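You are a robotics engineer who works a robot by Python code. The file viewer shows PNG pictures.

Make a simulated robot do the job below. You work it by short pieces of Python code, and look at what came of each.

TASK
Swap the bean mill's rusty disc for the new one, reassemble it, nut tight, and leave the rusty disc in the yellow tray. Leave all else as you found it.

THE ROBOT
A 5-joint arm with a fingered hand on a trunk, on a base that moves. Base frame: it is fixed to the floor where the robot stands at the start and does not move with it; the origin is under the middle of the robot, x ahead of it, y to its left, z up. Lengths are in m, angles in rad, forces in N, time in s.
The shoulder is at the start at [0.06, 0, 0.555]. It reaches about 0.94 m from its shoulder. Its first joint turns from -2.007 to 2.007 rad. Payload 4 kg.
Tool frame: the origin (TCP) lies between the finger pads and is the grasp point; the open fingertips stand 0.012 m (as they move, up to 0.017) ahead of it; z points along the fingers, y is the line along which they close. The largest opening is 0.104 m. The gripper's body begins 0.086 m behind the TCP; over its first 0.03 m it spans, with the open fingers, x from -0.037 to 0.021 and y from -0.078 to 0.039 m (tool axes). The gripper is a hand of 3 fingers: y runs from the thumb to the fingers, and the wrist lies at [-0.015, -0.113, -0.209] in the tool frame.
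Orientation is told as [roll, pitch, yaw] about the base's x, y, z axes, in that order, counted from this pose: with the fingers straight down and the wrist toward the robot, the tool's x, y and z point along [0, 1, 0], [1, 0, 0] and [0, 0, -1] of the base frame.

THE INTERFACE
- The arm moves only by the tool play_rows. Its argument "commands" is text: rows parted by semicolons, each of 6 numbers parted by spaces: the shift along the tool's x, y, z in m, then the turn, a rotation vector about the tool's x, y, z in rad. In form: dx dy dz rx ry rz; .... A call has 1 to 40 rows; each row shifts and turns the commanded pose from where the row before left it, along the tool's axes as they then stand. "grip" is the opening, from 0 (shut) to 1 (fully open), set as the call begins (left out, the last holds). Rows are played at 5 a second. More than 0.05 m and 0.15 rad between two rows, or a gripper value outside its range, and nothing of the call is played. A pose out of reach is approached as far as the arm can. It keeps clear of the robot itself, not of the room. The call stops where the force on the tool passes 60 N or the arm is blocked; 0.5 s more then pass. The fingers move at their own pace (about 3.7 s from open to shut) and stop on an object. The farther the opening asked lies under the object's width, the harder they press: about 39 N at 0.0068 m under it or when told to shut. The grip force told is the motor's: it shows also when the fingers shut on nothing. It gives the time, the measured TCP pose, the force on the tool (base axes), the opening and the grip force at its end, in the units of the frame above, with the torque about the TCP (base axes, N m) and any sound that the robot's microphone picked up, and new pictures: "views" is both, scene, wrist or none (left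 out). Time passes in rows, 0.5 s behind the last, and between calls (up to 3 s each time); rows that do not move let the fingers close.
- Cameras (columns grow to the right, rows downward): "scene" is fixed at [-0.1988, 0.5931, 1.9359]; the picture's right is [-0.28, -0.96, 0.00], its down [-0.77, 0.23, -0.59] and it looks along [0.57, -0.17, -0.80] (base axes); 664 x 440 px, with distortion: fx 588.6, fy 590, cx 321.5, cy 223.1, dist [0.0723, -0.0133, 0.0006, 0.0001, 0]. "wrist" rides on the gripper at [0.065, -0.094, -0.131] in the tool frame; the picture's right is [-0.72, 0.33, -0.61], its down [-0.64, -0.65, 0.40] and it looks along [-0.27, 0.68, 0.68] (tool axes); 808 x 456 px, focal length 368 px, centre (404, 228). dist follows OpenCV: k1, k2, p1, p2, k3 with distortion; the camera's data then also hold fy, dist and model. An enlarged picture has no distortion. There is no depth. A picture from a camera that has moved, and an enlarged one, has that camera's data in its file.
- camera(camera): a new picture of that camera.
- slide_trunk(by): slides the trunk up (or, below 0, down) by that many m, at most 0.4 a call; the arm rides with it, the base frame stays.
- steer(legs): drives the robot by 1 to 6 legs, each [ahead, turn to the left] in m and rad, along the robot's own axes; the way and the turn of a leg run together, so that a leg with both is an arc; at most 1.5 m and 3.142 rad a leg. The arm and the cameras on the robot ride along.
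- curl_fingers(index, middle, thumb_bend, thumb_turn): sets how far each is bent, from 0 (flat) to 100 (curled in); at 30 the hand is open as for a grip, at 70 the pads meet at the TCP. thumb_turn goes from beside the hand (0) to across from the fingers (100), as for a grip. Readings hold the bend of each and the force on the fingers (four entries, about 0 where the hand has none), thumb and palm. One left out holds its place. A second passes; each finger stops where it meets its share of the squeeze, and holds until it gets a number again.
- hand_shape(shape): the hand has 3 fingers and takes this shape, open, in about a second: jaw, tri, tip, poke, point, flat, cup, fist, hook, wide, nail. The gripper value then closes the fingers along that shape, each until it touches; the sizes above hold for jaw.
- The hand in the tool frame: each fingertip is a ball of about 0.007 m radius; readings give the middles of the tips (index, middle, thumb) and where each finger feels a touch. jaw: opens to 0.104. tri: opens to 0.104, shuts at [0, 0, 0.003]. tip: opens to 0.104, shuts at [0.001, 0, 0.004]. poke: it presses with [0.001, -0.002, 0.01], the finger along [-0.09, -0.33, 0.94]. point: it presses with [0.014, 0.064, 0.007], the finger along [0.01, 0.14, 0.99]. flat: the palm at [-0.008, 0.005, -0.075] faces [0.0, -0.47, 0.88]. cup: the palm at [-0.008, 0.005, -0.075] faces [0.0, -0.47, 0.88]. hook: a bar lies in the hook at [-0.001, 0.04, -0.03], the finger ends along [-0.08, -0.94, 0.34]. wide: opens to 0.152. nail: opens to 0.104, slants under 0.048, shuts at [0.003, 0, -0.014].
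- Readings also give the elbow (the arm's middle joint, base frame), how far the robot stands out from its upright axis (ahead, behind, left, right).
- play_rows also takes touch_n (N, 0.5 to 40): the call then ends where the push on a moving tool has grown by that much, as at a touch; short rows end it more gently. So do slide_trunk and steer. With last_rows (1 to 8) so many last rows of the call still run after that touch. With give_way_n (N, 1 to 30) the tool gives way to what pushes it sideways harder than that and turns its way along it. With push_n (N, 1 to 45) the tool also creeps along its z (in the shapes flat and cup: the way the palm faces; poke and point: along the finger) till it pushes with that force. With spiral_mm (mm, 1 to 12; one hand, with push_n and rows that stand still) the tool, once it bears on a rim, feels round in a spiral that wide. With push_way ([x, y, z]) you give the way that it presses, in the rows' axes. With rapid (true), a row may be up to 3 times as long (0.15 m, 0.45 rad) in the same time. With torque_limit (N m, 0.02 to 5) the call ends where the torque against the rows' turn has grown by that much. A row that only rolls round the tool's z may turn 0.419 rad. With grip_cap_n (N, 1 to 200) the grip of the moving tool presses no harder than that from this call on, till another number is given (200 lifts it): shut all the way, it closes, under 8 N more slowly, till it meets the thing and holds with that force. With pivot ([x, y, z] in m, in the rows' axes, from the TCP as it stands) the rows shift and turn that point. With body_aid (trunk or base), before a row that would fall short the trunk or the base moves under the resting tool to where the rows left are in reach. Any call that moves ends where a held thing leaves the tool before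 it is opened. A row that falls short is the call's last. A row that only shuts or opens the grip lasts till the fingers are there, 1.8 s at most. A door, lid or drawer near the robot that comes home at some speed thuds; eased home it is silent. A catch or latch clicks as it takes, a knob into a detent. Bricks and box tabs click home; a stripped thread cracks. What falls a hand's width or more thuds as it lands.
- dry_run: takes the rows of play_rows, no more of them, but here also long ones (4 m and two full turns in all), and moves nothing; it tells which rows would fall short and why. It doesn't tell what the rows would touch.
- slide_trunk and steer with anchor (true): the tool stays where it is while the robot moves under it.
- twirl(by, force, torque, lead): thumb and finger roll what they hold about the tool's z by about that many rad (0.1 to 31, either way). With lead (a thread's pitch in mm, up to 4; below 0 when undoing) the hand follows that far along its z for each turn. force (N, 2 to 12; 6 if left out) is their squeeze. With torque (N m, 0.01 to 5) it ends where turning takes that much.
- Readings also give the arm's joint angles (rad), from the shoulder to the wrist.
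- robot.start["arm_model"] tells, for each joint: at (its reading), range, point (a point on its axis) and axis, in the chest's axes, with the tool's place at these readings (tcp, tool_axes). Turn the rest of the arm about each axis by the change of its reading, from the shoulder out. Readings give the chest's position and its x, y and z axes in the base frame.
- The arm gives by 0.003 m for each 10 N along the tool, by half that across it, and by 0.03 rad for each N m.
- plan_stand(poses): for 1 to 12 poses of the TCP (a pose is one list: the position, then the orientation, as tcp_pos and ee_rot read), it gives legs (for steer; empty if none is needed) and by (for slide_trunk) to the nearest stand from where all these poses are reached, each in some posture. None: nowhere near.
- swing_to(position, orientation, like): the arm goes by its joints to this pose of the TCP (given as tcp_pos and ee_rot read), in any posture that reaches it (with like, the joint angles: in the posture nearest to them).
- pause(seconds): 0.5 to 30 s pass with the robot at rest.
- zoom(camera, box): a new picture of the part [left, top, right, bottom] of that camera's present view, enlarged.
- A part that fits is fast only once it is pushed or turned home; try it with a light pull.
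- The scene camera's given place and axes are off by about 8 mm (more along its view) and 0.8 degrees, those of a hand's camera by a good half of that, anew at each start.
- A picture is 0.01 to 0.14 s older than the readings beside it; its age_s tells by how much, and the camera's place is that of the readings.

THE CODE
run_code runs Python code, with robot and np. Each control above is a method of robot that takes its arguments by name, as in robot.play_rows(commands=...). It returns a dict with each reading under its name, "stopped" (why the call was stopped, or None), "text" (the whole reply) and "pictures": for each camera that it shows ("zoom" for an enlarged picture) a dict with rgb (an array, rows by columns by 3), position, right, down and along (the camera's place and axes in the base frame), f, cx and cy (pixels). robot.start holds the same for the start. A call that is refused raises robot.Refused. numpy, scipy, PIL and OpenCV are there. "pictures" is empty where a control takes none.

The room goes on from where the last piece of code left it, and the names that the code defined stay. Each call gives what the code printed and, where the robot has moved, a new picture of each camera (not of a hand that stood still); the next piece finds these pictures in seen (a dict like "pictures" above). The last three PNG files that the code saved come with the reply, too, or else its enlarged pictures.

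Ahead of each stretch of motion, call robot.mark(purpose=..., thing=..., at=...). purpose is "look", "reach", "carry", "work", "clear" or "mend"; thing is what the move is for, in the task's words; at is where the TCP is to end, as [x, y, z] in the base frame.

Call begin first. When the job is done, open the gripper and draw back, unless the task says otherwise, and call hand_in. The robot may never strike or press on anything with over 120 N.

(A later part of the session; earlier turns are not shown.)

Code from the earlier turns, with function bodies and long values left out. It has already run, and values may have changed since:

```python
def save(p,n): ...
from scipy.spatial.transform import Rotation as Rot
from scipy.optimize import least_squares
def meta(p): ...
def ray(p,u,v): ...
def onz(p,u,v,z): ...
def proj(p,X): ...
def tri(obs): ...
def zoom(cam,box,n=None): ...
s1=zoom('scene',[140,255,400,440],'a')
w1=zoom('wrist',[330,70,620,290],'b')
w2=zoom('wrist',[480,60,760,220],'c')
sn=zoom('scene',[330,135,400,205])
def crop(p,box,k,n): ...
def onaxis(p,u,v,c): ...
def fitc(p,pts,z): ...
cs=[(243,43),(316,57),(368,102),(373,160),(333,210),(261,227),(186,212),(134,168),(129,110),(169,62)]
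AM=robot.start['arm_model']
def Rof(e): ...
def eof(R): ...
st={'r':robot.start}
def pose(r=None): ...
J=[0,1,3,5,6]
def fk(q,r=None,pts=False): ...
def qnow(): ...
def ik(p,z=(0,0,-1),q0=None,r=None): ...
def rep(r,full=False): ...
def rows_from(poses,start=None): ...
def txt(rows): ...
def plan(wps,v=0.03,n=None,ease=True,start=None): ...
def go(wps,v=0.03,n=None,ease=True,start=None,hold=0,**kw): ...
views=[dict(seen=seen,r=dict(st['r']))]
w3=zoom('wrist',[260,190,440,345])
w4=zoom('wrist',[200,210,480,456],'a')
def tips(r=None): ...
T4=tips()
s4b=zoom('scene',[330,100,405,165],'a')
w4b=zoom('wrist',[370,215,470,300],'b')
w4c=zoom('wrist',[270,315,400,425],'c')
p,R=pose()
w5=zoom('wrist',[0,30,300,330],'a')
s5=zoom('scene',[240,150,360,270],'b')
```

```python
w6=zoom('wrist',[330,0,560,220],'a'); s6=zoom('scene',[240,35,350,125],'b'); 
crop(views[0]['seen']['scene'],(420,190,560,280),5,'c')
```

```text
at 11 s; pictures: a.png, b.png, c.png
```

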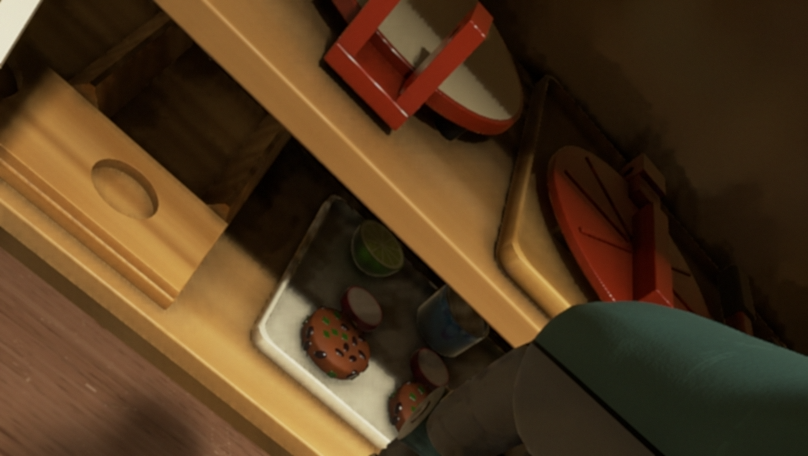

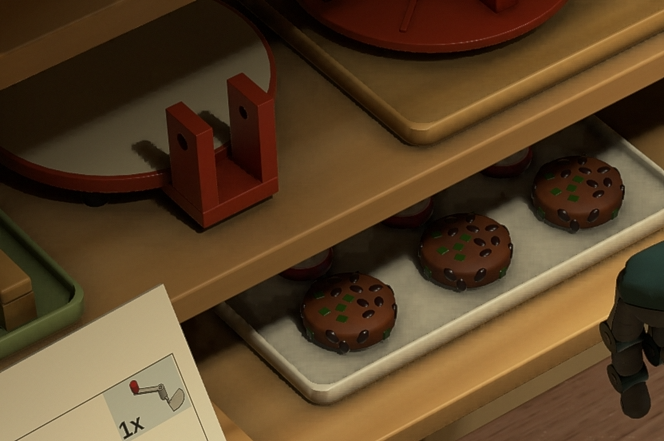

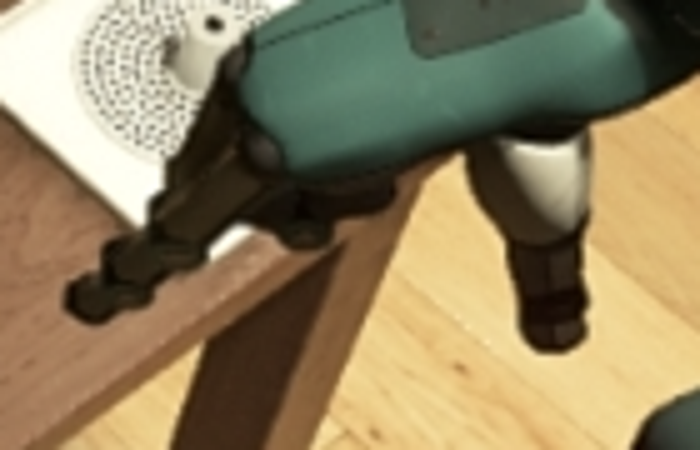

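```python
sA=dict(meta(s1),f=1184.8,cx=573.8,cy=276.3)
def is_scene(p): return abs(p['position'][2]-1.9359)<1e-3
def corr(p,x):
    c=x[:6] if is_scene(p) else x[6:12]
    M=np.array([p['right'],p['down'],p['along']],float).T
    M2=M@Rot.from_rotvec(c[3:]).as_matrix()
    return dict(p,position=np.array(p['position'])+M@c[:3],right=M2[:,0],down=M2[:,1],along=M2[:,2])
V1=views[0]['seen'];T1=tips(views[0]['r'])
PT={'tc':([(s1,219,411),(w1,177,52),(w3,195,29)],3,'t'),'bl':([(s1,69,104),(w1,463,170),(w3,556,96)],1.5,''),
'A':([(s1,150,198),(w1,378,161),(w3,438,104)],1,'t'),'B':([(s1,441,210),(w1,298,377),(w3,289,371)],1,'t'),'C':([(s1,307,325),(w3,235,155)],1.5,'t'),
'tl':([(sA,118,198),(w2,527,68)],1.5,''),'br':([(s5,350,196),(w5,182,319)],1.5,''),'fr':([(s5,337,195),(w5,170,302)],1,''),'fm':([(s5,269,27),(w5,290,101)],1.5,''),
'dn':([(s5,208,187),(w5,29,108)],1,''),'he':([(s5,303,133),(w5,203,221)],1.5,''),'D':([(s5,394,278),(w5,23,415)],1.5,'t'),
'r1':([(s6,203,212),(w6,336,43)],2,''),'r2':([(s6,278,178),(w6,408,116)],2,''),'r3':([(s6,274,98),(w6,493,18)],2,''),
'nut':([(sn,334,89),(w4c,339,147)],1,''),'k1':([(sn,388.3,184.3),(w4c,251,342)],2,''),'k2':([(sn,387.7,194.3),(w4c,219,354)],2,'')}
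KN=[(s4b,257,121,T4[0],.0015),(s4b,385,250,T4[2],.002),(w4b,355,242,T4[0],.0015),(w4c,475,325,T4[2],.003),(V1['scene'],437.6,250,T1[0],.002),(V1['scene'],530.6,255.6,T1[2],.003),(w3,612,125,T1[0],.002)]
def ba():
    names=list(PT);X0=np.array([tri(PT[n][0])[0] for n in names])
    def res(x,det=False):
        out=[x[:12]/np.array([.006,.006,.012,.01,.01,.01,.004,.004,.006,.006,.006,.006])];D={}
        for i,n in enumerate(names):
            X=x[13+3*i:16+3*i];o=[]
            for p,u,v in PT[n][0]: o.append((proj(corr(p,x),X)-[u,v])/np.hypot(PT[n][1],p['f']*0.0007*(not is_scene(p))))
            if PT[n][2]=='t': o.append([(X[2]-x[12])/0.0005])
            D[n]=(X,np.concatenate(o));out+=o
        for k,(p,u,v,X,s) in enumerate(KN):
            c=corr(p,x);o,d=ray(c,u,v);e=(X-o)-d*((X-o)@d);e=np.array([e@c['right'],e@c['down']]);out.append(e/s);D['kn%d'%k]=(X,e*1000)
        return D if det else np.concatenate(out)
    s=least_squares(res,np.r_[np.zeros(12),0.75,X0.ravel()],loss='soft_l1',x_scale=0.01)
    cov=np.linalg.inv(s.jac.T@s.jac);sdv=np.sqrt(np.diag(cov))
    print(s.x[:13],sdv[:13],s.cost)
    for n,v in res(s.x,True).items(): print(n,v[0],np.round(v[1],1))
    i=names.index('nut');print('nut sd',sdv[13+3*i:16+3*i]);return s.x
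CAL=ba()
```

```text
[ 0.0055  0.0087 -0.0034  0.0022  0.0068  0.0036  0.0014 -0.0052  0.0012  0.0043  0.0023  0.0023  0.7645] [0.0042 0.0039 0.0042 0.0029 0.0033 0.0044 0.0011 0.0011 0.0033 0.0032 0.003  0.0034 0.0028] 7.106037768474476
tc [0.2022 0.6645 0.7645] [ 0.  -0.4 -0.2 -0.1 -0.1 -0.1 -0. ]
bl [0.518  0.7433 0.7723] [ 0.2 -0.1 -0.1  0.3  0.1 -0.6]
A [0.4055 0.6879 0.7647] [-0.3  0.3 -0.7  0.4  0.5  0.3  0.3]
B [0.3199 0.4409 0.7645] [ 0.2  0.5  0.3  0.8  0.1 -0.9  0. ]
C [0.2516 0.579  0.7645] [ 0.3 -0.2 -0.  -0.3 -0.1]
tl [0.6532 0.8029 1.032 ] [-0.  0.  0.  0.]
br [0.6903 0.3614 0.768 ] [-0.3 -0.2 -0.1  0.3]
fr [0.6895 0.3707 0.7734] [-0.3 -0.2 -0.1  0.3]
fm [0.7481 0.3975 0.8884] [-0. -0. -0.  0.]
dn [0.6802 0.4593 0.8239] [ 0.2  0.3  0.1 -0.2]
he [0.7109 0.3869 0.8194] [ 0.2  0.2  0.1 -0.2]
D [0.6182 0.3509 0.7644] [-0.  -1.1 -0.3  0.1 -0.2]
r1 [0.9399 0.38   0.9687] [-0.2  0.6  0.6 -0.1]
r2 [0.9542 0.3372 0.9698] [ 0.  -0.1 -0.1 -0. ]
r3 [0.946  0.3382 1.026 ] [ 0.4 -0.6 -0.7 -0.1]
nut [0.6966 0.2071 0.9119] [ 0.4  0.  -0.1 -0.2]
k1 [0.6907 0.1835 0.8575] [-0.2  0.   0.   0.1]
k2 [0.6855 0.186  0.858 ] [-0.7  0.   0.1  0.2]
kn0 [0.7331 0.221  0.9822] [-0.1  0.4]
kn1 [0.6629 0.2    0.984 ] [ 0.1 -0.7]
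kn2 [0.7331 0.221  0.9822] [-0.1 -0.2]
kn3 [0.6629 0.2    0.984 ] [ 1.  -1.1]
kn4 [0.1625 0.3171 1.289 ] [0.5 0.6]
kn5 [0.121  0.2082 1.2898] [-1.7  0.5]
kn6 [0.1625 0.3171 1.289 ] [-0.  -1.4]
nut sd [0.0028 0.0012 0.0036]
at 11 s; pictures: none, as the robot has not moved
```

```python
robot.mark(purpose='reach',thing='nut',at=[0.697,0.207,0.909])
go([[0.697,0.207,0.935]],v=0.02)
T5=tips()
w7=zoom('wrist',[300,250,450,385],'a'); s7=zoom('scene',[330,115,400,185],'b'); w8=zoom('wrist',[0,0,300,300],'c')
print(proj(corr(w7,CAL),[0.6966,0.2071,0.9119]),proj(corr(w7,CAL),T5),proj(corr(s7,CAL),T5))
```

```text
clock: 11.9 | tcp_pos: [0.6976, 0.2061, 0.9342] | ee_rot: [-0.003, 0.003, 0.293] | wrist_force: [-0.7, -0.4, -0.2] | torque: [-0.01, -0.02, -0.02] | gripper_width: 0.0561 | grasp_force: 0.2 | bend: [48.0, 93.0, 49.0, 100.0] | finger forces: [0.1, 0.0, 0.0, 0.0, 0.0, 0.1] | fingertips: [[0.0, 0.0361, 0.0046], [-0.0088, -0.0051, -0.0478], [0.0002, -0.0372, 0.003]] | joint angles: [-0.291, 0.525, 0.0, 1.22, 0.0, 0.752, -0.002] | joints allow a turn about the tool's z of: [0.0, 0.0] | chest position: [-0.0005, 0.0008, 0.8954] | STOP: None
  err mm [ 0.6 -0.9 -0.8] rot [-0.0037  0.002   0.0029]
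[365.5273 264.3802] [[523.7264  50.6598]
 [762.6006 207.1662]
 [336.7582 493.582 ]] [[282.9368 121.678 ]
 [375.7565  75.9794]
 [398.4533 237.1845]]
at 12 s; pictures: scene, wrist, a.png, b.png, c.png
```

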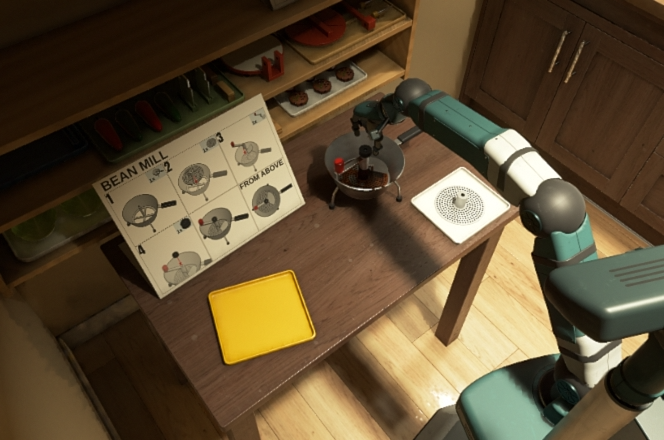

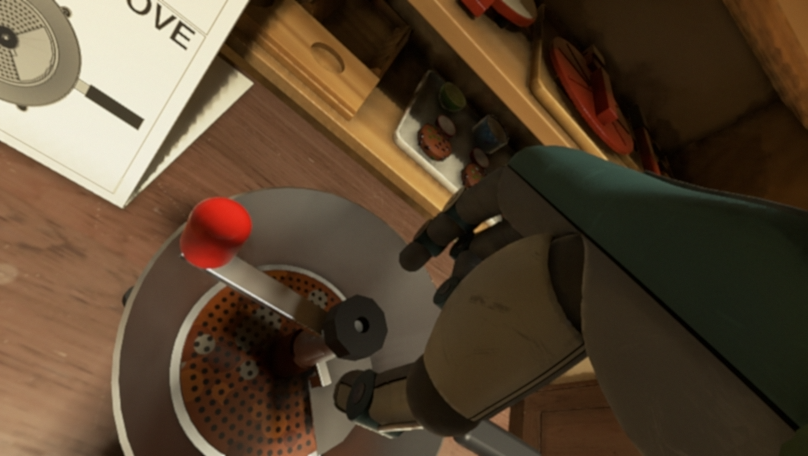

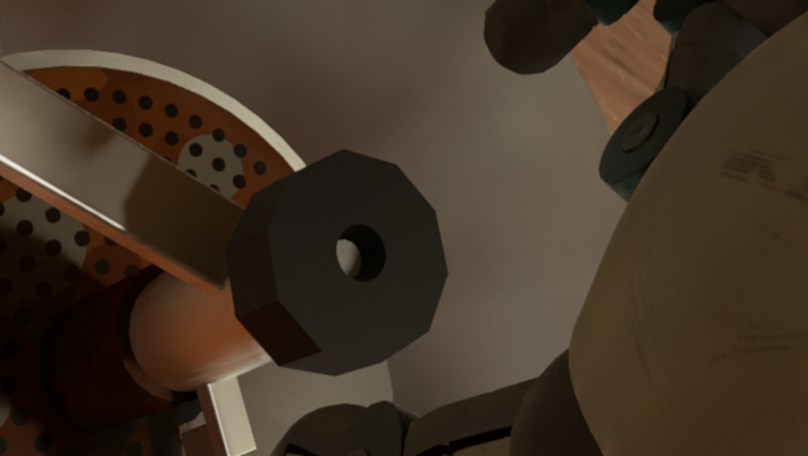

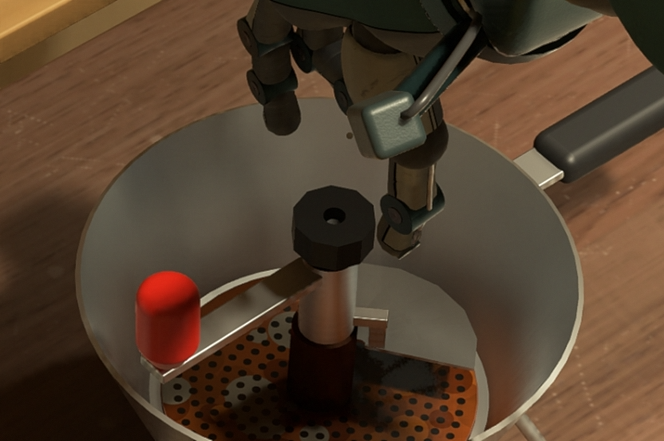

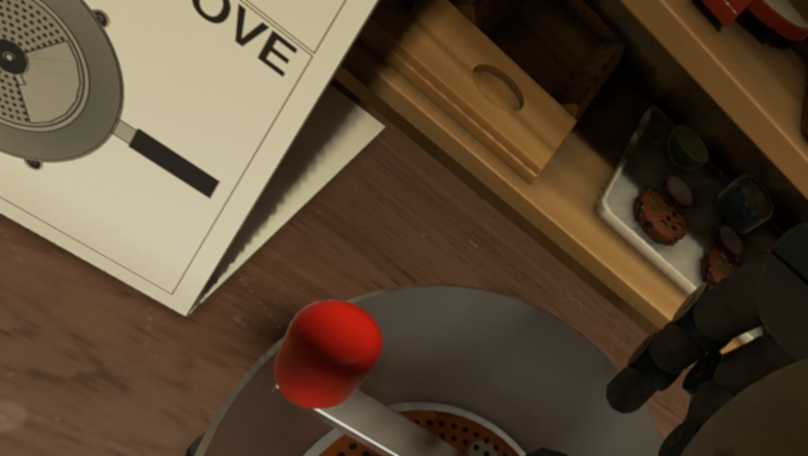

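```python
PT['nut'][0].append((w7,361,253));PT['br'][0].append((w8,186,316));PT['fr'][0].append((w8,174,293));PT['fm'][0].append((w8,313,54));PT['he'][0].append((w8,210,197))
KN+= [(s7,282,117,T5[0],.0015),(s7,398,238,T5[2],.002)]
c7=[(344,149),(396,163),(436,212),(448,273),(430,330),(321,351),(277,301),(267,232)]
c4=[(330,38),(385,51),(425,98),(436,161),(416,220),(288,252),(246,203),(240,130)]
for a,b in zip(c7,c4):
    X=onz(corr(w7,CAL),*a,0.912);uv=proj(corr(sn,CAL),X);cc=np.array([(250+u/3,45+v/3) for u,v in cs]);k=np.argmin(np.linalg.norm(cc-uv,axis=1))
    PT['n%d'%k]=([(sn,*cc[k]),(w7,*a),(w4c,*b)],1.5,'')
CAL=ba()
for z in (0.908,0.912,0.916):
    print(z,fitc(corr(w7,CAL),c7,z)[:2],fitc(corr(w4c,CAL),c4,z)[:2],fitc(corr(sn,CAL),cc,z)[:2])
```

```text
[ 0.0069  0.0036 -0.0149 -0.0019  0.0032  0.0156  0.0018 -0.0017  0.0022  0.0148  0.0019  0.0153  0.7621] [0.0044 0.0037 0.0052 0.0028 0.0036 0.0057 0.001  0.0012 0.0041 0.0042 0.0035 0.005  0.0038] 65.18245019994578
tc [0.2034 0.6749 0.7621] [-0.1 -0.1 -1.1 -0.5  0.6  0.6  0. ]
bl [0.5229 0.7518 0.7715] [ 0.1  0.4 -0.6 -0.7  2.3  0.7]
A [0.4098 0.6967 0.7622] [-0.3  0.5 -1.9 -0.2  3.4  2.8  0.3]
B [0.3206 0.4471 0.7621] [ 0.4  0.  -0.9 -3.1  2.6  1.3 -0.1]
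C [0.2516 0.5881 0.7621] [0.1 0.8 0.6 0.2 0. ]
tl [0.6636 0.808  1.0334] [ 0.2 -0.5 -0.3 -0.2]
br [0.6924 0.3649 0.7671] [-0.5 -0.6 -1.1 -0.4  0.5  1.3]
fr [0.692  0.374  0.7721] [-0.6 -0.8 -0.8 -0.6  0.3  4.8]
fm [0.7501 0.3993 0.8898] [ 0.1 -0.4 -0.7 -2.   0.2  1.4]
dn [0.683  0.4626 0.8233] [ 0.6  0.8  0.3 -0.6]
he [0.7127 0.3899 0.8203] [-0.  -0.3 -1.4 -1.9  0.7  1.7]
D [0.6204 0.354  0.7619] [ 0.3 -1.4 -0.4 -0.1 -0.3]
r1 [0.9432 0.3795 0.9701] [-0.2  0.5  0.5 -0. ]
r2 [0.9572 0.3362 0.9708] [ 0.1 -0.2 -0.2 -0. ]
r3 [0.9494 0.3366 1.0271] [ 0.4 -0.7 -0.7 -0.1]
nut [0.6978 0.2074 0.9098] [ 0.   0.2 -0.8 -3.   0.8  1.6]
k1 [0.6923 0.1838 0.8538] [-0.2  0.   0.1  0.1]
k2 [0.6871 0.1864 0.8544] [-0.7  0.   0.1  0.2]
n8 [0.7091 0.2198 0.9064] [ 0.1  0.1  0.9  2.2 -0.8 -3.6]
n9 [0.7137 0.2128 0.9086] [ 0.1 -0.1  0.5  2.1 -0.6 -3.4]
n0 [0.713  0.2032 0.91  ] [ 0.  -0.3  0.2  1.5 -0.3 -1.4]
n1 [0.7084 0.1951 0.9092] [-0.2  0.   0.4  1.1 -0.3 -0.8]
n2 [0.7019 0.1903 0.9056] [-0.5  0.3  0.7  0.7 -0.4 -0.5]
n4 [0.6834 0.2016 0.9085] [ 0.  -0.2  0.1  1.7 -0.2 -1.7]
n5 [0.6835 0.2109 0.9078] [ 0.4  0.3  1.1  1.1 -1.  -3.6]
n6 [0.6895 0.2189 0.907 ] [ 0.3  0.3  1.3  1.2 -1.1 -3.7]
kn0 [0.7331 0.221  0.9822] [-0.2  0.7]
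kn1 [0.6629 0.2    0.984 ] [ 0.1 -1.1]
kn2 [0.7331 0.221  0.9822] [-0.2 -1.6]
kn3 [0.6629 0.2    0.984 ] [ 1.1 -1.9]
kn4 [0.1625 0.3171 1.289 ] [0.1 0.2]
kn5 [0.121  0.2082 1.2898] [-3.4 -1.3]
kn6 [0.1625 0.3171 1.289 ] [-0.3 -2.7]
kn7 [0.7322 0.2165 0.9295] [0.8 1.6]
kn8 [0.6619 0.1955 0.9313] [ 0.7 -1.1]
nut sd [0.0027 0.0012 0.0033]
0.908 (array([0.6991, 0.2074]), np.float64(0.0161)) (array([0.6986, 0.2063]), np.float64(0.0158)) (array([0.6991, 0.207 ]), np.float64(0.0161))
0.912 (array([0.6965, 0.2083]), np.float64(0.0157)) (array([0.6966, 0.207 ]), np.float64(0.0155)) (array([0.6956, 0.2084]), np.float64(0.016))
0.916 (array([0.6939, 0.2092]), np.float64(0.0153)) (array([0.6946, 0.2078]), np.float64(0.0152)) (array([0.6921, 0.2099]), np.float64(0.016))
at 12 s; pictures: none, as the robot has not moved
```

```python
def vkey(p): return tuple(np.round(p['position'],4))
def ba(verbose=False):
    names=list(PT);X0=np.array([tri([(corr(p,CAL),u,v) for p,u,v in PT[n][0]])[0] for n in names])
    vk=sorted({vkey(p) for n in names for p,u,v in PT[n][0] if not is_scene(p)});o0=13+3*len(names)
    def cam(p,x):
        if is_scene(p): return corr(p,x)
        k=vk.index(vkey(p));y=x[:12].copy();y[6:]+=x[o0+6*k:o0+6*k+6];return corr(p,y)
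    def res(x,det=False):
        out=[x[:12]/np.array([.006,.006,.012,.01,.01,.01,.004,.004,.006,.006,.006,.006]),x[o0:]/np.tile([.0006]*3+[.002]*3,len(vk))];D={};cache={}
        for i,n in enumerate(names):
            X=x[13+3*i:16+3*i];o=[]
            for p,u,v in PT[n][0]:
                if id(p) not in cache: cache[id(p)]=cam(p,x)
                o.append((proj(cache[id(p)],X)-[u,v])/PT[n][1])
            if PT[n][2]=='t': o.append([(X[2]-x[12])/0.0005])
            if n[0]=='n' and n!='nut': o.append([(X[2]-x[15+3*names.index('nut')])/0.0002])
            D[n]=(X,np.concatenate(o));out+=o
        for k,(p,u,v,X,s) in enumerate(KN):
            c=cam(p,x);o,d=ray(c,u,v);e=(X-o)-d*((X-o)@d);e=np.array([e@c['right'],e@c['down']]);out.append(e/s);D['kn%d'%k]=(X,e*1000)
        return D if det else np.concatenate(out)
    s=least_squares(res,np.r_[CAL[:13],X0.ravel(),np.zeros(6*len(vk))],loss='soft_l1',x_scale=0.01,max_nfev=40)
    cov=np.linalg.inv(s.jac.T@s.jac);sdv=np.sqrt(np.diag(cov))
    print(s.x[:13],sdv[:13],s.cost);print(vk,s.x[o0:].reshape(-1,6))
    for n,v in res(s.x,True).items():
        if verbose or n=='nut' or n[:2]=='kn': print(n,v[0],np.round(v[1],1))
    i=names.index('nut');print('nut sd',sdv[13+3*i:16+3*i]);return s.x
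CAL=ba()
for r,p in ((robot.start,w1),(views[0]['r'],w3),(views[1]['r'],w4),(st['r'],w7)):
    P,R=pose(r);Pf,Rf=fk(np.array(r['joint angles'])[J],r)
    print(R.T@(p['position']-P),R.T@p['along'],R.T@p['right'],'fk-read',Pf-P,Rot.from_matrix(Rf@R.T).as_rotvec())
```

```text
[ 0.0065  0.0081 -0.0015  0.0017  0.006   0.0044  0.0014 -0.0051  0.0018  0.0017  0.002   0.0011  0.7628] [0.0042 0.0039 0.0048 0.003  0.0033 0.0042 0.0011 0.0015 0.0032 0.0036 0.0032 0.004  0.0031] 20.081068287815903
[(np.float64(0.0494), np.float64(0.1977), np.float64(1.0856)), (np.float64(0.0502), np.float64(0.1971), np.float64(1.4252)), (np.float64(0.5903), np.float64(0.2428), np.float64(1.0672)), (np.float64(0.591), np.float64(0.2448), np.float64(1.1179))] [[ 0.      0.0001 -0.0001 -0.0005 -0.0001 -0.    ]
 [ 0.     -0.0003  0.0001  0.0014  0.0007  0.0005]
 [ 0.0001  0.001   0.0004 -0.0013  0.     -0.0012]
 [-0.0001 -0.0007 -0.0004  0.0007 -0.0004  0.0007]]
nut [0.6979 0.2067 0.9093] [-0.1  1.1  0.7 -0.1 -0.5  0.1]
kn0 [0.7331 0.221  0.9822] [-0.1 -0.1]
kn1 [0.6629 0.2    0.984 ] [ 0.1 -1.2]
kn2 [0.7331 0.221  0.9822] [ 0.1 -0. ]
kn3 [0.6629 0.2    0.984 ] [ 1.1 -0.8]
kn4 [0.1625 0.3171 1.289 ] [0.5 0.8]
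kn5 [0.121  0.2082 1.2898] [-1.5  0.6]
kn6 [0.1625 0.3171 1.289 ] [-0.2 -1.5]
kn7 [0.7322 0.2165 0.9295] [0.4 1.3]
kn8 [0.6619 0.1955 0.9313] [ 0.2 -0.7]
nut sd [0.0025 0.0011 0.0031]
[ 0.0643 -0.0932 -0.1324] [-0.2677  0.6839  0.6787] [-0.7191  0.3271 -0.6131] fk-read [0.0002 0.0002 0.0014] [ 0.0008 -0.0001  0.0006]
[ 0.0635 -0.0947 -0.1329] [-0.2672  0.6821  0.6807] [-0.7203  0.3278 -0.6113] fk-read [-0.0004  0.0005  0.0021] [-0.001   0.0006  0.0006]
[ 0.0638 -0.0935 -0.1307] [-0.2682  0.683   0.6794] [-0.7189  0.3274 -0.6131] fk-read [-0.      0.0003 -0.    ] [0.0004 0.0023 0.0005]
[ 0.0657 -0.0925 -0.1329] [-0.2671  0.6834  0.6794] [-0.7204  0.3267 -0.6119] fk-read [0.0006 0.0017 0.0022] [ 0.0022 -0.0013 -0.0003]
at 12 s; pictures: none, as the robot has not moved
```

```python
CAMOFF=np.array([0.0645,-0.0935,-0.132])
def est(w=None):
    p,R=pose();pf,Rf=fk(qnow());L=[p,pf-[0,0.0005,0.0012]]
    if w is not None: L.append(w['position']-R@CAMOFF)
    return np.mean(L,0),np.array(L)
print(est(w7))
p0=est(w7)[0];st['cmd']=(p0,ik(p0)[1])
robot.mark(purpose='reach',thing='nut',at=[0.6984,0.2069,0.906])
go([[0.6984,0.2069,0.906]],v=0.012,start=st['cmd'],grip=0.42)
T6=tips()
w9=zoom('wrist',[320,230,470,365],'a'); s9=zoom('scene',[330,115,400,185],'b')
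print(est(w9),T6)
print(proj(corr(w9,CAL),[0.6979,0.2067,0.9093]),proj(corr(w9,CAL),T6),proj(corr(s9,CAL),T6))
```

```text
(array([0.698 , 0.207 , 0.9349]), array([[0.6976, 0.2061, 0.9342],
       [0.6982, 0.2073, 0.9352],
       [0.6982, 0.2076, 0.9351]]))
clock: 13.2 | tcp_pos: [0.6991, 0.2063, 0.9053] | ee_rot: [-0.002, 0.0, 0.29] | wrist_force: [-0.5, 0.2, -0.6] | torque: [0.01, 0.06, -0.02] | gripper_width: 0.0415 | grasp_force: 0.0 | bend: [51.0, 93.0, 55.0, 100.0] | finger forces: [0.1, 0.0, 0.1, 0.0, 0.0, 0.0] | fingertips: [[0.0005, 0.0298, 0.0036], [-0.0088, -0.0051, -0.0478], [0.0001, -0.0301, 0.003]] | joint angles: [-0.291, 0.536, 0.0, 1.29, 0.0, 0.672, -0.002] | joints allow a turn about the tool's z of: [0.0, 0.0] | chest position: [-0.0006, 0.0008, 0.8954] | STOP: None
  err mm [ 0.7 -0.6 -0.7] rot [-0.0019 -0.0006  0.0004]
(array([0.6984, 0.2069, 0.9046]), array([[0.6991, 0.2063, 0.9053],
       [0.6977, 0.2072, 0.9042],
       [0.6982, 0.2071, 0.9044]])) [[0.7275 0.2153 0.9017]
 [0.6967 0.1965 0.9531]
 [0.6702 0.1978 0.9023]]
[415.7796 276.7316] [[454.2227 128.7537]
 [708.6113 256.1732]
 [303.9009 488.0724]] [[286.0737 180.0592]
 [368.5868 129.2879]
 [379.5561 275.2506]]
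at 13 s; pictures: scene, wrist, a.png, b.png
```

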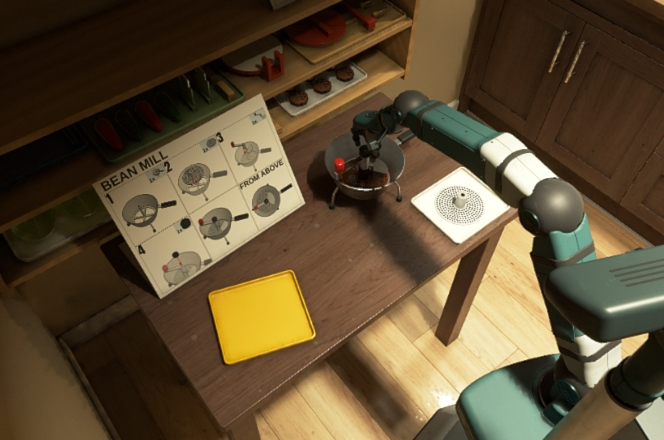

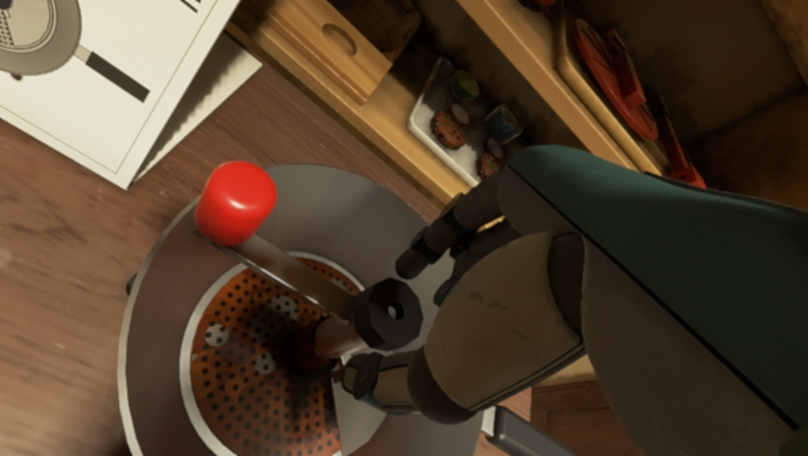

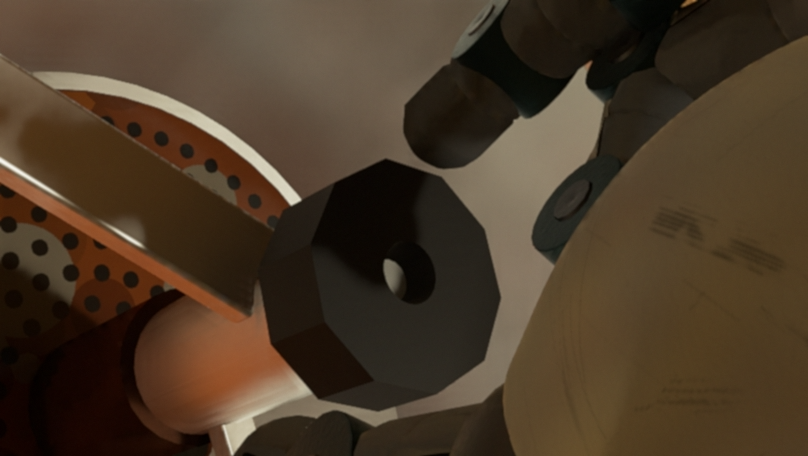

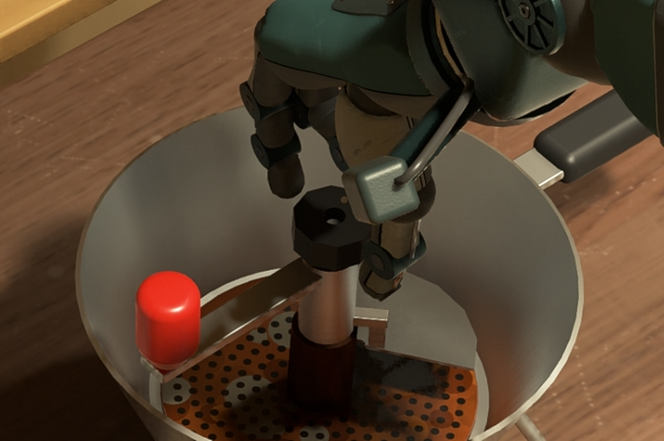

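```python
c9=[(386,158),(443,177),(488,233),(501,297),(483,360),(372,379),(323,321),(311,247),(334,184)]
for z in (0.906,0.909,0.912): print(z,fitc(corr(w9,CAL),c9,z)[:2],fitc(corr(sn,CAL),cc,z)[:2])
Z=lambda n: txt([np.zeros(6)]*n)
robot.mark(purpose='work',thing='nut',at=[0.6984,0.2069,0.906])
r=rep(robot.play_rows(commands=Z(5),grip=0.0,grip_cap_n=9),True)
w10=zoom('wrist',[320,230,470,365],'a'); s10=zoom('scene',[330,115,400,185],'b');print(est(w10),tips())
```

```text
0.906 (array([0.7003, 0.2067]), np.float64(0.0163)) (array([0.701 , 0.2055]), np.float64(0.016))
0.909 (array([0.6979, 0.2076]), np.float64(0.0159)) (array([0.6984, 0.2066]), np.float64(0.016))
0.912 (array([0.6955, 0.2085]), np.float64(0.0155)) (array([0.6957, 0.2077]), np.float64(0.0159))
clock: 15.1
tcp_pos: [0.6994, 0.2062, 0.9052]
ee_rot: [-0.002, 0.0, 0.29]
wrist_force: [0.9, -0.7, 0.9]
mean force: [0.23, -0.01, 0.01]
torque: [-0.01, 0.01, -0.02]
gripper_width: 0.0241
grasp_force: 8.8
shape: tip
bend: [59.0, 99.0, 62.0, 100.0]
finger forces: [8.3, 0.0, 0.0, 0.0, 8.2, 0.0]
fingertips: [[0.0015, 0.0205, 0.0042], [-0.0092, -0.0039, -0.0566], [0.0003, -0.0192, 0.0028]]
touch: [[0.0001, 0.0177, 0.0043], -, [0.0001, -0.0141, 0.0029]]
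joint angles: [-0.29, 0.536, 0.0, 1.288, 0.0, 0.672, -0.002]
elbow: [0.2584, 0.058, 1.1673]
joints allow a turn about the tool's z of: [0.0, 0.0]
trunk travel left (down, up): [-0.408, 0.582]
robot x, y, heading: [-0.0039, -0.0027, -0.0]
stands out: [0.745, 0.286, 0.326, 0.326]
chest position: [-0.0004, 0.0008, 0.8954]
chest axes: [[1.0, 0.0, -0.0001], [0.0, 1.0, -0.0001], [0.0001, 0.0001, 1.0]]
(array([0.6989, 0.2066, 0.9048]), array([[0.6994, 0.2062, 0.9052],
       [0.6986, 0.2067, 0.905 ],
       [0.6985, 0.207 , 0.9043]])) [[0.7186 0.2135 0.901 ]
 [0.6983 0.1964 0.9618]
 [0.6809 0.201  0.9024]]
at 15 s; pictures: scene, wrist, a.png, b.png
```

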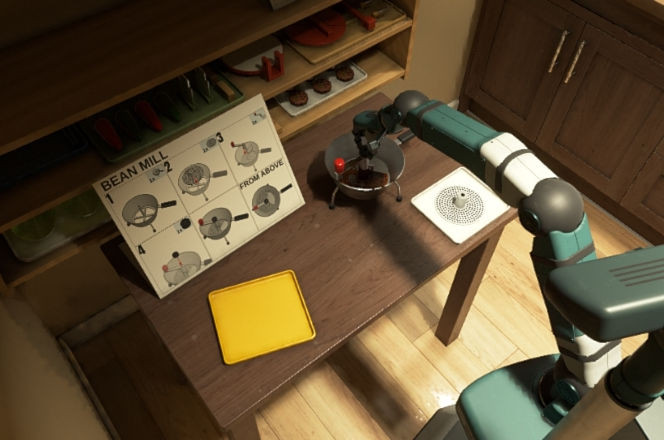

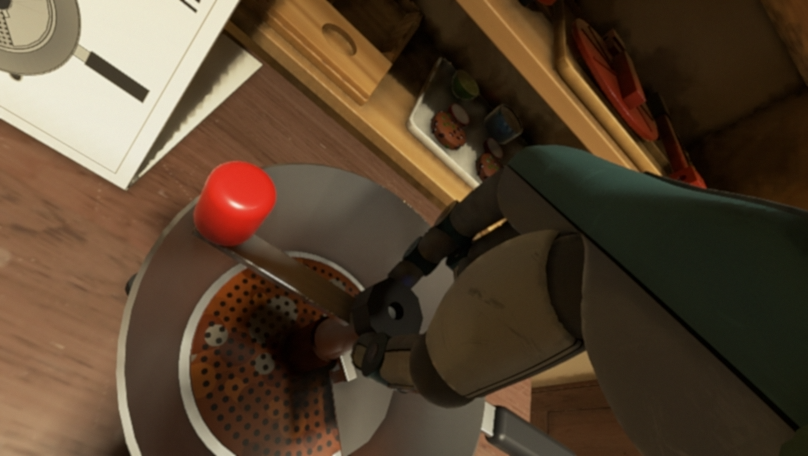

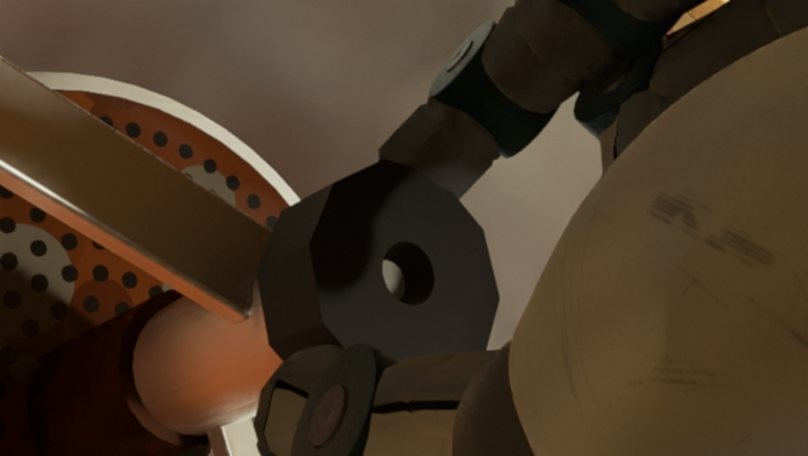

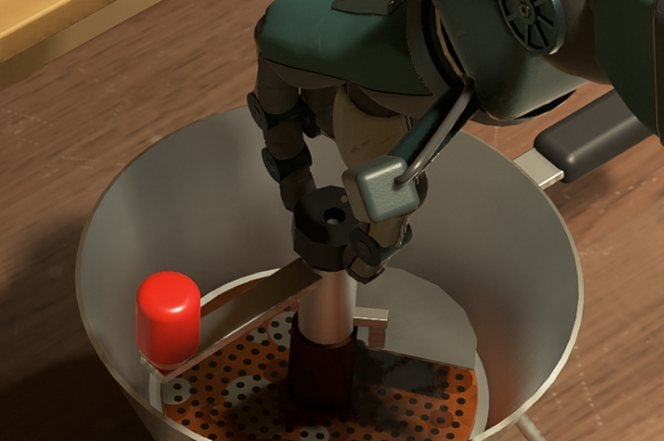

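```python
NUTGRIP=dict(st['r'])
r=rep(robot.twirl(by=-6.3,force=10,lead=-2.0),True)
w11=zoom('wrist',[320,230,470,365],'a'); s11=zoom('scene',[330,115,400,185],'b');print(est(w11))
```

```text
clock: 16.3
tcp_pos: [0.6995, 0.2067, 0.9049]
ee_rot: [-0.003, 0.001, 0.293]
wrist_force: [1.0, 0.5, 0.6]
mean force: [0.99, 0.15, 0.07]
torque: [0.03, -0.02, 0.03]
gripper_width: 0.0249
grasp_force: 10.2
shape: tip
bend: [59.0, 100.0, 61.0, 100.0]
finger forces: [10.3, 0.0, 0.1, 0.0, 9.5, 0.0]
fingertips: [[0.001, 0.0206, 0.0043], [-0.009, -0.0033, -0.059], [0.0006, -0.0195, 0.0036]]
touch: [[-0.001, 0.0165, 0.0045], -, [-0.0004, -0.014, 0.0034]]
joint angles: [-0.291, 0.536, 0.0, 1.29, 0.0, 0.672, -0.002]
elbow: [0.2584, 0.058, 1.1673]
trunk travel left (down, up): [-0.408, 0.582]
robot x, y, heading: [-0.0039, -0.0027, -0.0]
stands out: [0.746, 0.286, 0.326, 0.326]
chest position: [-0.0003, 0.0009, 0.8954]
chest axes: [[1.0, 0.0, -0.0002], [0.0, 1.0, -0.0002], [0.0002, 0.0002, 1.0]]
fingers rolled: 0.0
strokes: 0
stopped: the wrist has no room to roll
(array([0.6987, 0.2072, 0.9043]), array([[0.6995, 0.2067, 0.9049],
       [0.698 , 0.2073, 0.904 ],
       [0.6985, 0.2075, 0.904 ]]))
at 16 s; pictures: scene, wrist, a.png, b.png
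```

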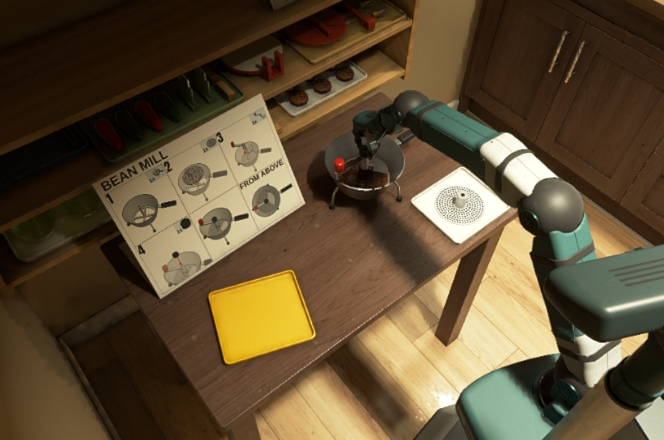

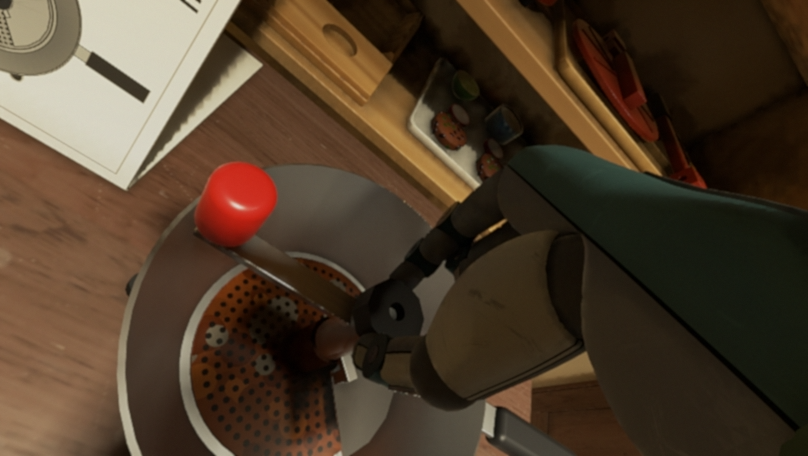

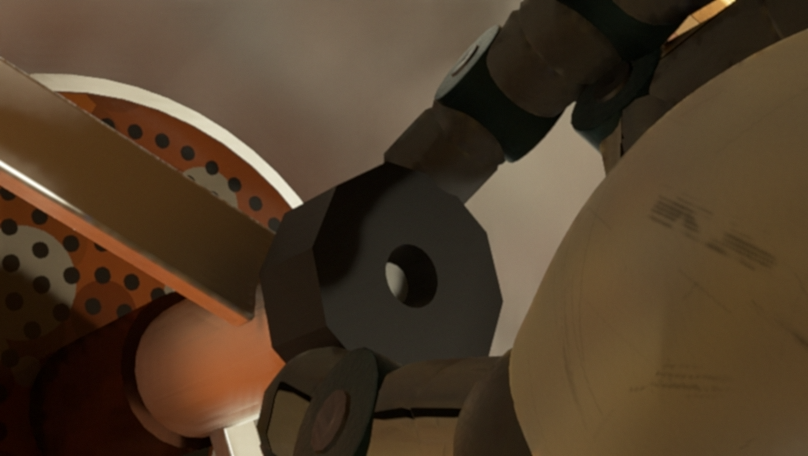

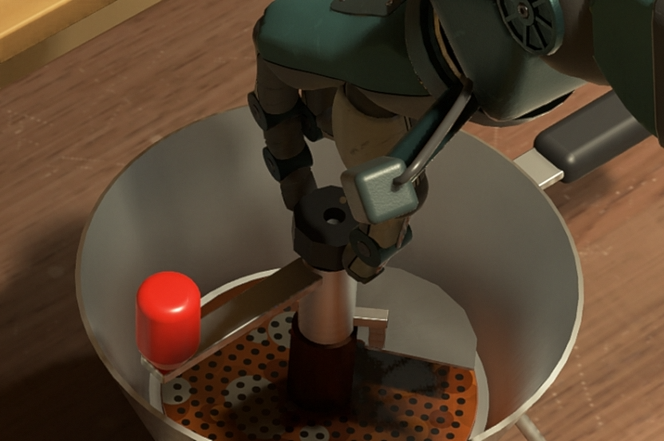

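```python
try:
    r=rep(robot.twirl(by=-1.0,force=10),True)
except robot.Refused as e: print('refused',e)
w12=zoom('wrist',[320,230,470,365],'a'); s12=zoom('scene',[330,115,400,185],'b')
```

```text
clock: 21.3
tcp_pos: [0.6992, 0.2064, 0.9053]
ee_rot: [-0.001, 0.0, 0.291]
wrist_force: [0.4, 0.0, 0.6]
torque: [-0.01, 0.01, 0.0]
gripper_width: 0.0343
grasp_force: 0.0
shape: tip
bend: [56.0, 96.0, 59.0, 100.0]
finger forces: [0.0, 0.0, 0.0, 0.1, 0.0, 0.0]
fingertips: [[0.0046, 0.0254, 0.0035], [-0.009, -0.0027, -0.0521], [-0.0047, -0.0234, 0.0035]]
joint angles: [-0.291, 0.536, 0.0, 1.288, 0.0, 0.674, -0.002]
elbow: [0.2584, 0.058, 1.1673]
trunk travel left (down, up): [-0.408, 0.582]
robot x, y, heading: [-0.0039, -0.0027, -0.0]
stands out: [0.746, 0.286, 0.326, 0.326]
chest position: [-0.0005, 0.0008, 0.8954]
chest axes: [[1.0, 0.0001, -0.0001], [-0.0001, 1.0, -0.0001], [0.0001, 0.0001, 1.0]]
fingers rolled: -0.646
strokes: 2
stopped: it turns too hard, or the strokes slip, at about 0.29 N m
at 21 s; pictures: scene, wrist, a.png, b.png
```

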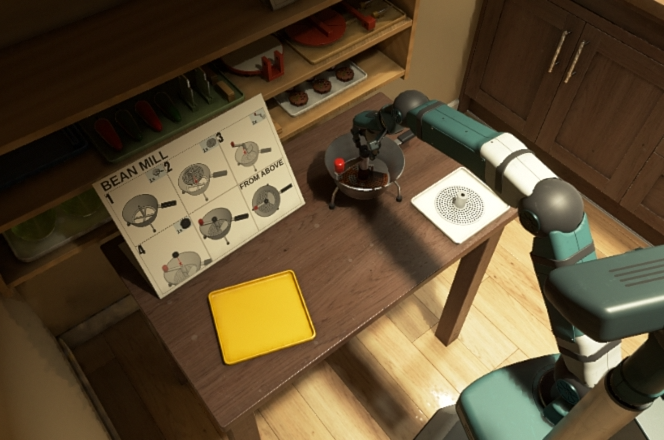

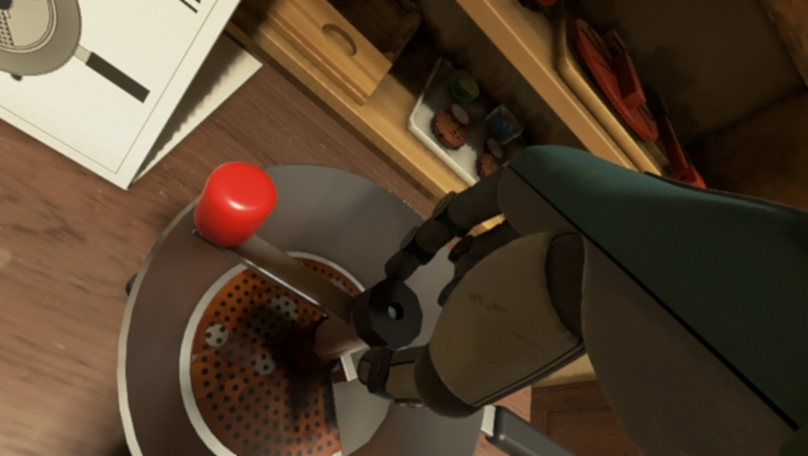

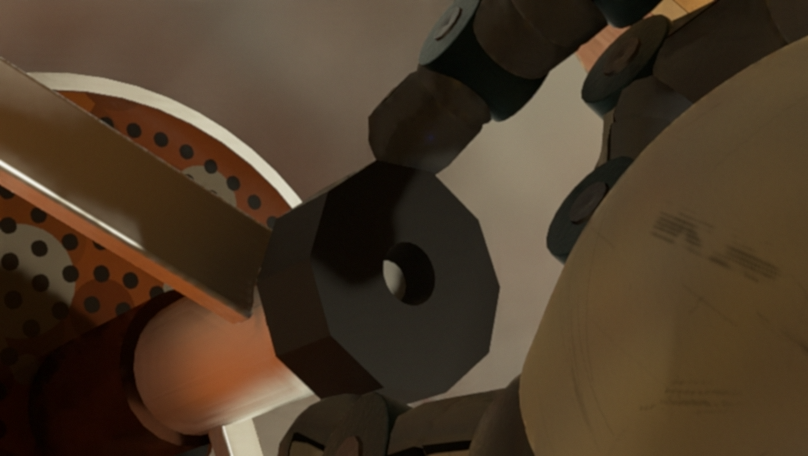

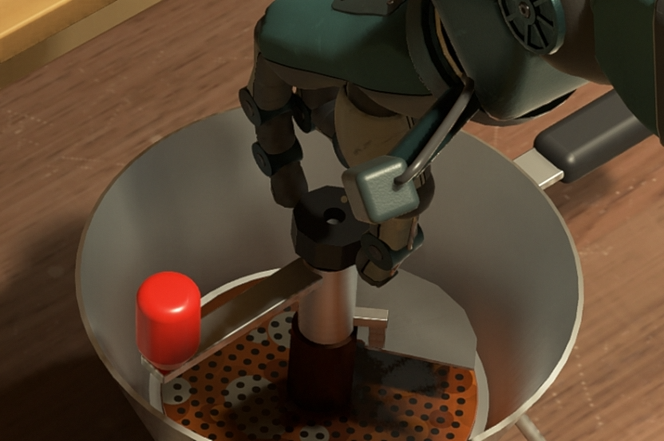

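```python
r=rep(robot.twirl(by=-3.0,force=12),True)
w13=zoom('wrist',[320,230,470,365],'a'); s13=zoom('scene',[330,115,400,185],'b')
```

```text
clock: 28.5
tcp_pos: [0.6994, 0.2061, 0.9054]
ee_rot: [-0.001, 0.0, 0.291]
wrist_force: [-0.3, -0.5, 0.3]
mean force: [-0.2, -0.28, 0.0]
torque: [-0.01, 0.0, -0.01]
gripper_width: 0.0256
grasp_force: 0.1
shape: tip
bend: [57.0, 95.0, 65.0, 100.0]
finger forces: [0.0, 0.1, 0.1, 0.1, 0.0, 0.0]
fingertips: [[0.0096, 0.0228, 0.0047], [-0.0079, -0.0024, -0.0516], [-0.0097, -0.0206, 0.0045]]
joint angles: [-0.291, 0.536, 0.0, 1.288, 0.0, 0.674, -0.002]
elbow: [0.2584, 0.058, 1.1673]
trunk travel left (down, up): [-0.408, 0.582]
robot x, y, heading: [-0.0038, -0.0027, -0.0]
stands out: [0.745, 0.286, 0.326, 0.326]
chest position: [-0.0004, 0.0008, 0.8954]
chest axes: [[1.0, -0.0003, 0.0], [0.0003, 1.0, -0.0001], [0.0, 0.0001, 1.0]]
fingers rolled: -1.082
strokes: 2
stopped: it turns too hard, or the strokes slip, at about 0.26 N m
at 29 s; pictures: scene, wrist, a.png, b.png
```

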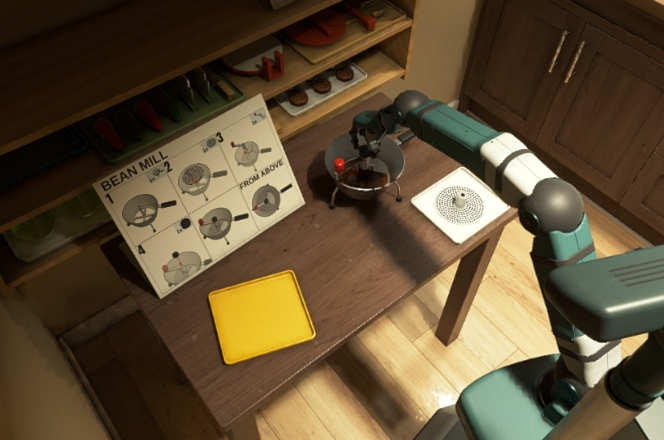

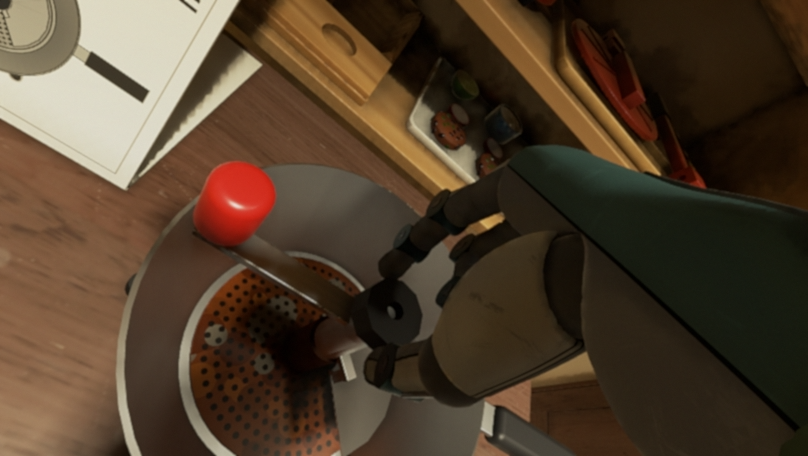

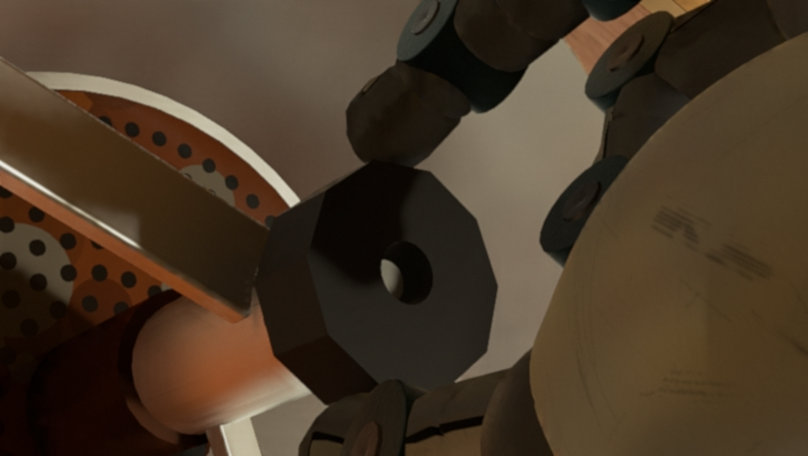

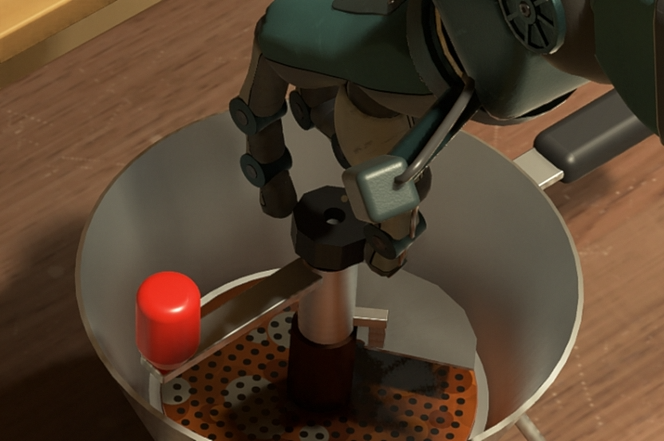

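```python
LO=np.array([AM['range'][j][0] for j in J]);HI=np.array([AM['range'][j][1] for j in J])
PIV=np.array([0,0.0012,0.004])
def ik2(c,az,q0=None,piv=None):
    piv=PIV if piv is None else piv
    y=np.array([np.cos(az),np.sin(az),0])
    def f(q):
        P,R=fk(q);return np.r_[P+R@piv-c,0.3*(R[:,1]-y)]
    s=least_squares(f,qnow() if q0 is None else q0,bounds=(LO,HI));assert np.linalg.norm(s.fun)<1e-3
    return s.x,fk(s.x)
def arc(c,a0,a1,step=0.05,dz=0.0):
    n=int(np.ceil(abs(a1-a0)/step));q=None;P=[]
    for t in np.linspace(0,1,n+1):
        q,ps=ik2(c+[0,0,dz*t],a0+(a1-a0)*t,q);P.append(ps)
    return rows_from(P[1:],P[0]),P[-1]
def nutang(p,pts,z=0.907):
    c,r,_=fitc(corr(p,CAL),pts,z);A=[np.arctan2(*(onz(corr(p,CAL),u,v,z)[:2]-c)[::-1]) for u,v in pts]
    return c,r,np.degrees(np.angle(np.mean(np.exp(10j*np.array(A))))/10)%36
print(nutang(w9,c9),nutang(w13,[(429,171),(477,222),(497,287),(488,349),(378,382),(328,329),(308,256),(325,192)]))
p0=est(w13)[0];R=pose()[1];NC=p0+R@PIV;print(p0,NC)
for a0,a1 in ((0.291,0.145),):
    rows,e=arc(NC,a0,a1);rows2,e2=arc(NC,a1,0.80);print(eof(e[1]),eof(e2[1]),ik2(NC,0.8)[0]);print(robot.dry_run(commands=txt(rows+rows2))['text'])
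```

```text
(array([0.6995, 0.207 ]), np.float64(0.0162), np.float64(21.011913592044486)) (array([0.6995, 0.2071]), np.float64(0.016), np.float64(26.917081082535958))
[0.6987 0.2068 0.9049] [0.6998 0.2071 0.9009]
[ 0.1029 -0.      0.145 ] [-0.3982 -0.      0.8   ] [-0.325   0.4833  1.4053  0.5096 -0.61  ]
every row is in reach
fingertips at the last pose, as now bent (base frame): [[0.712, 0.227, 0.899], [0.687, 0.212, 0.954], [0.686, 0.186, 0.904]]
at 29 s; pictures: scene, wrist
```

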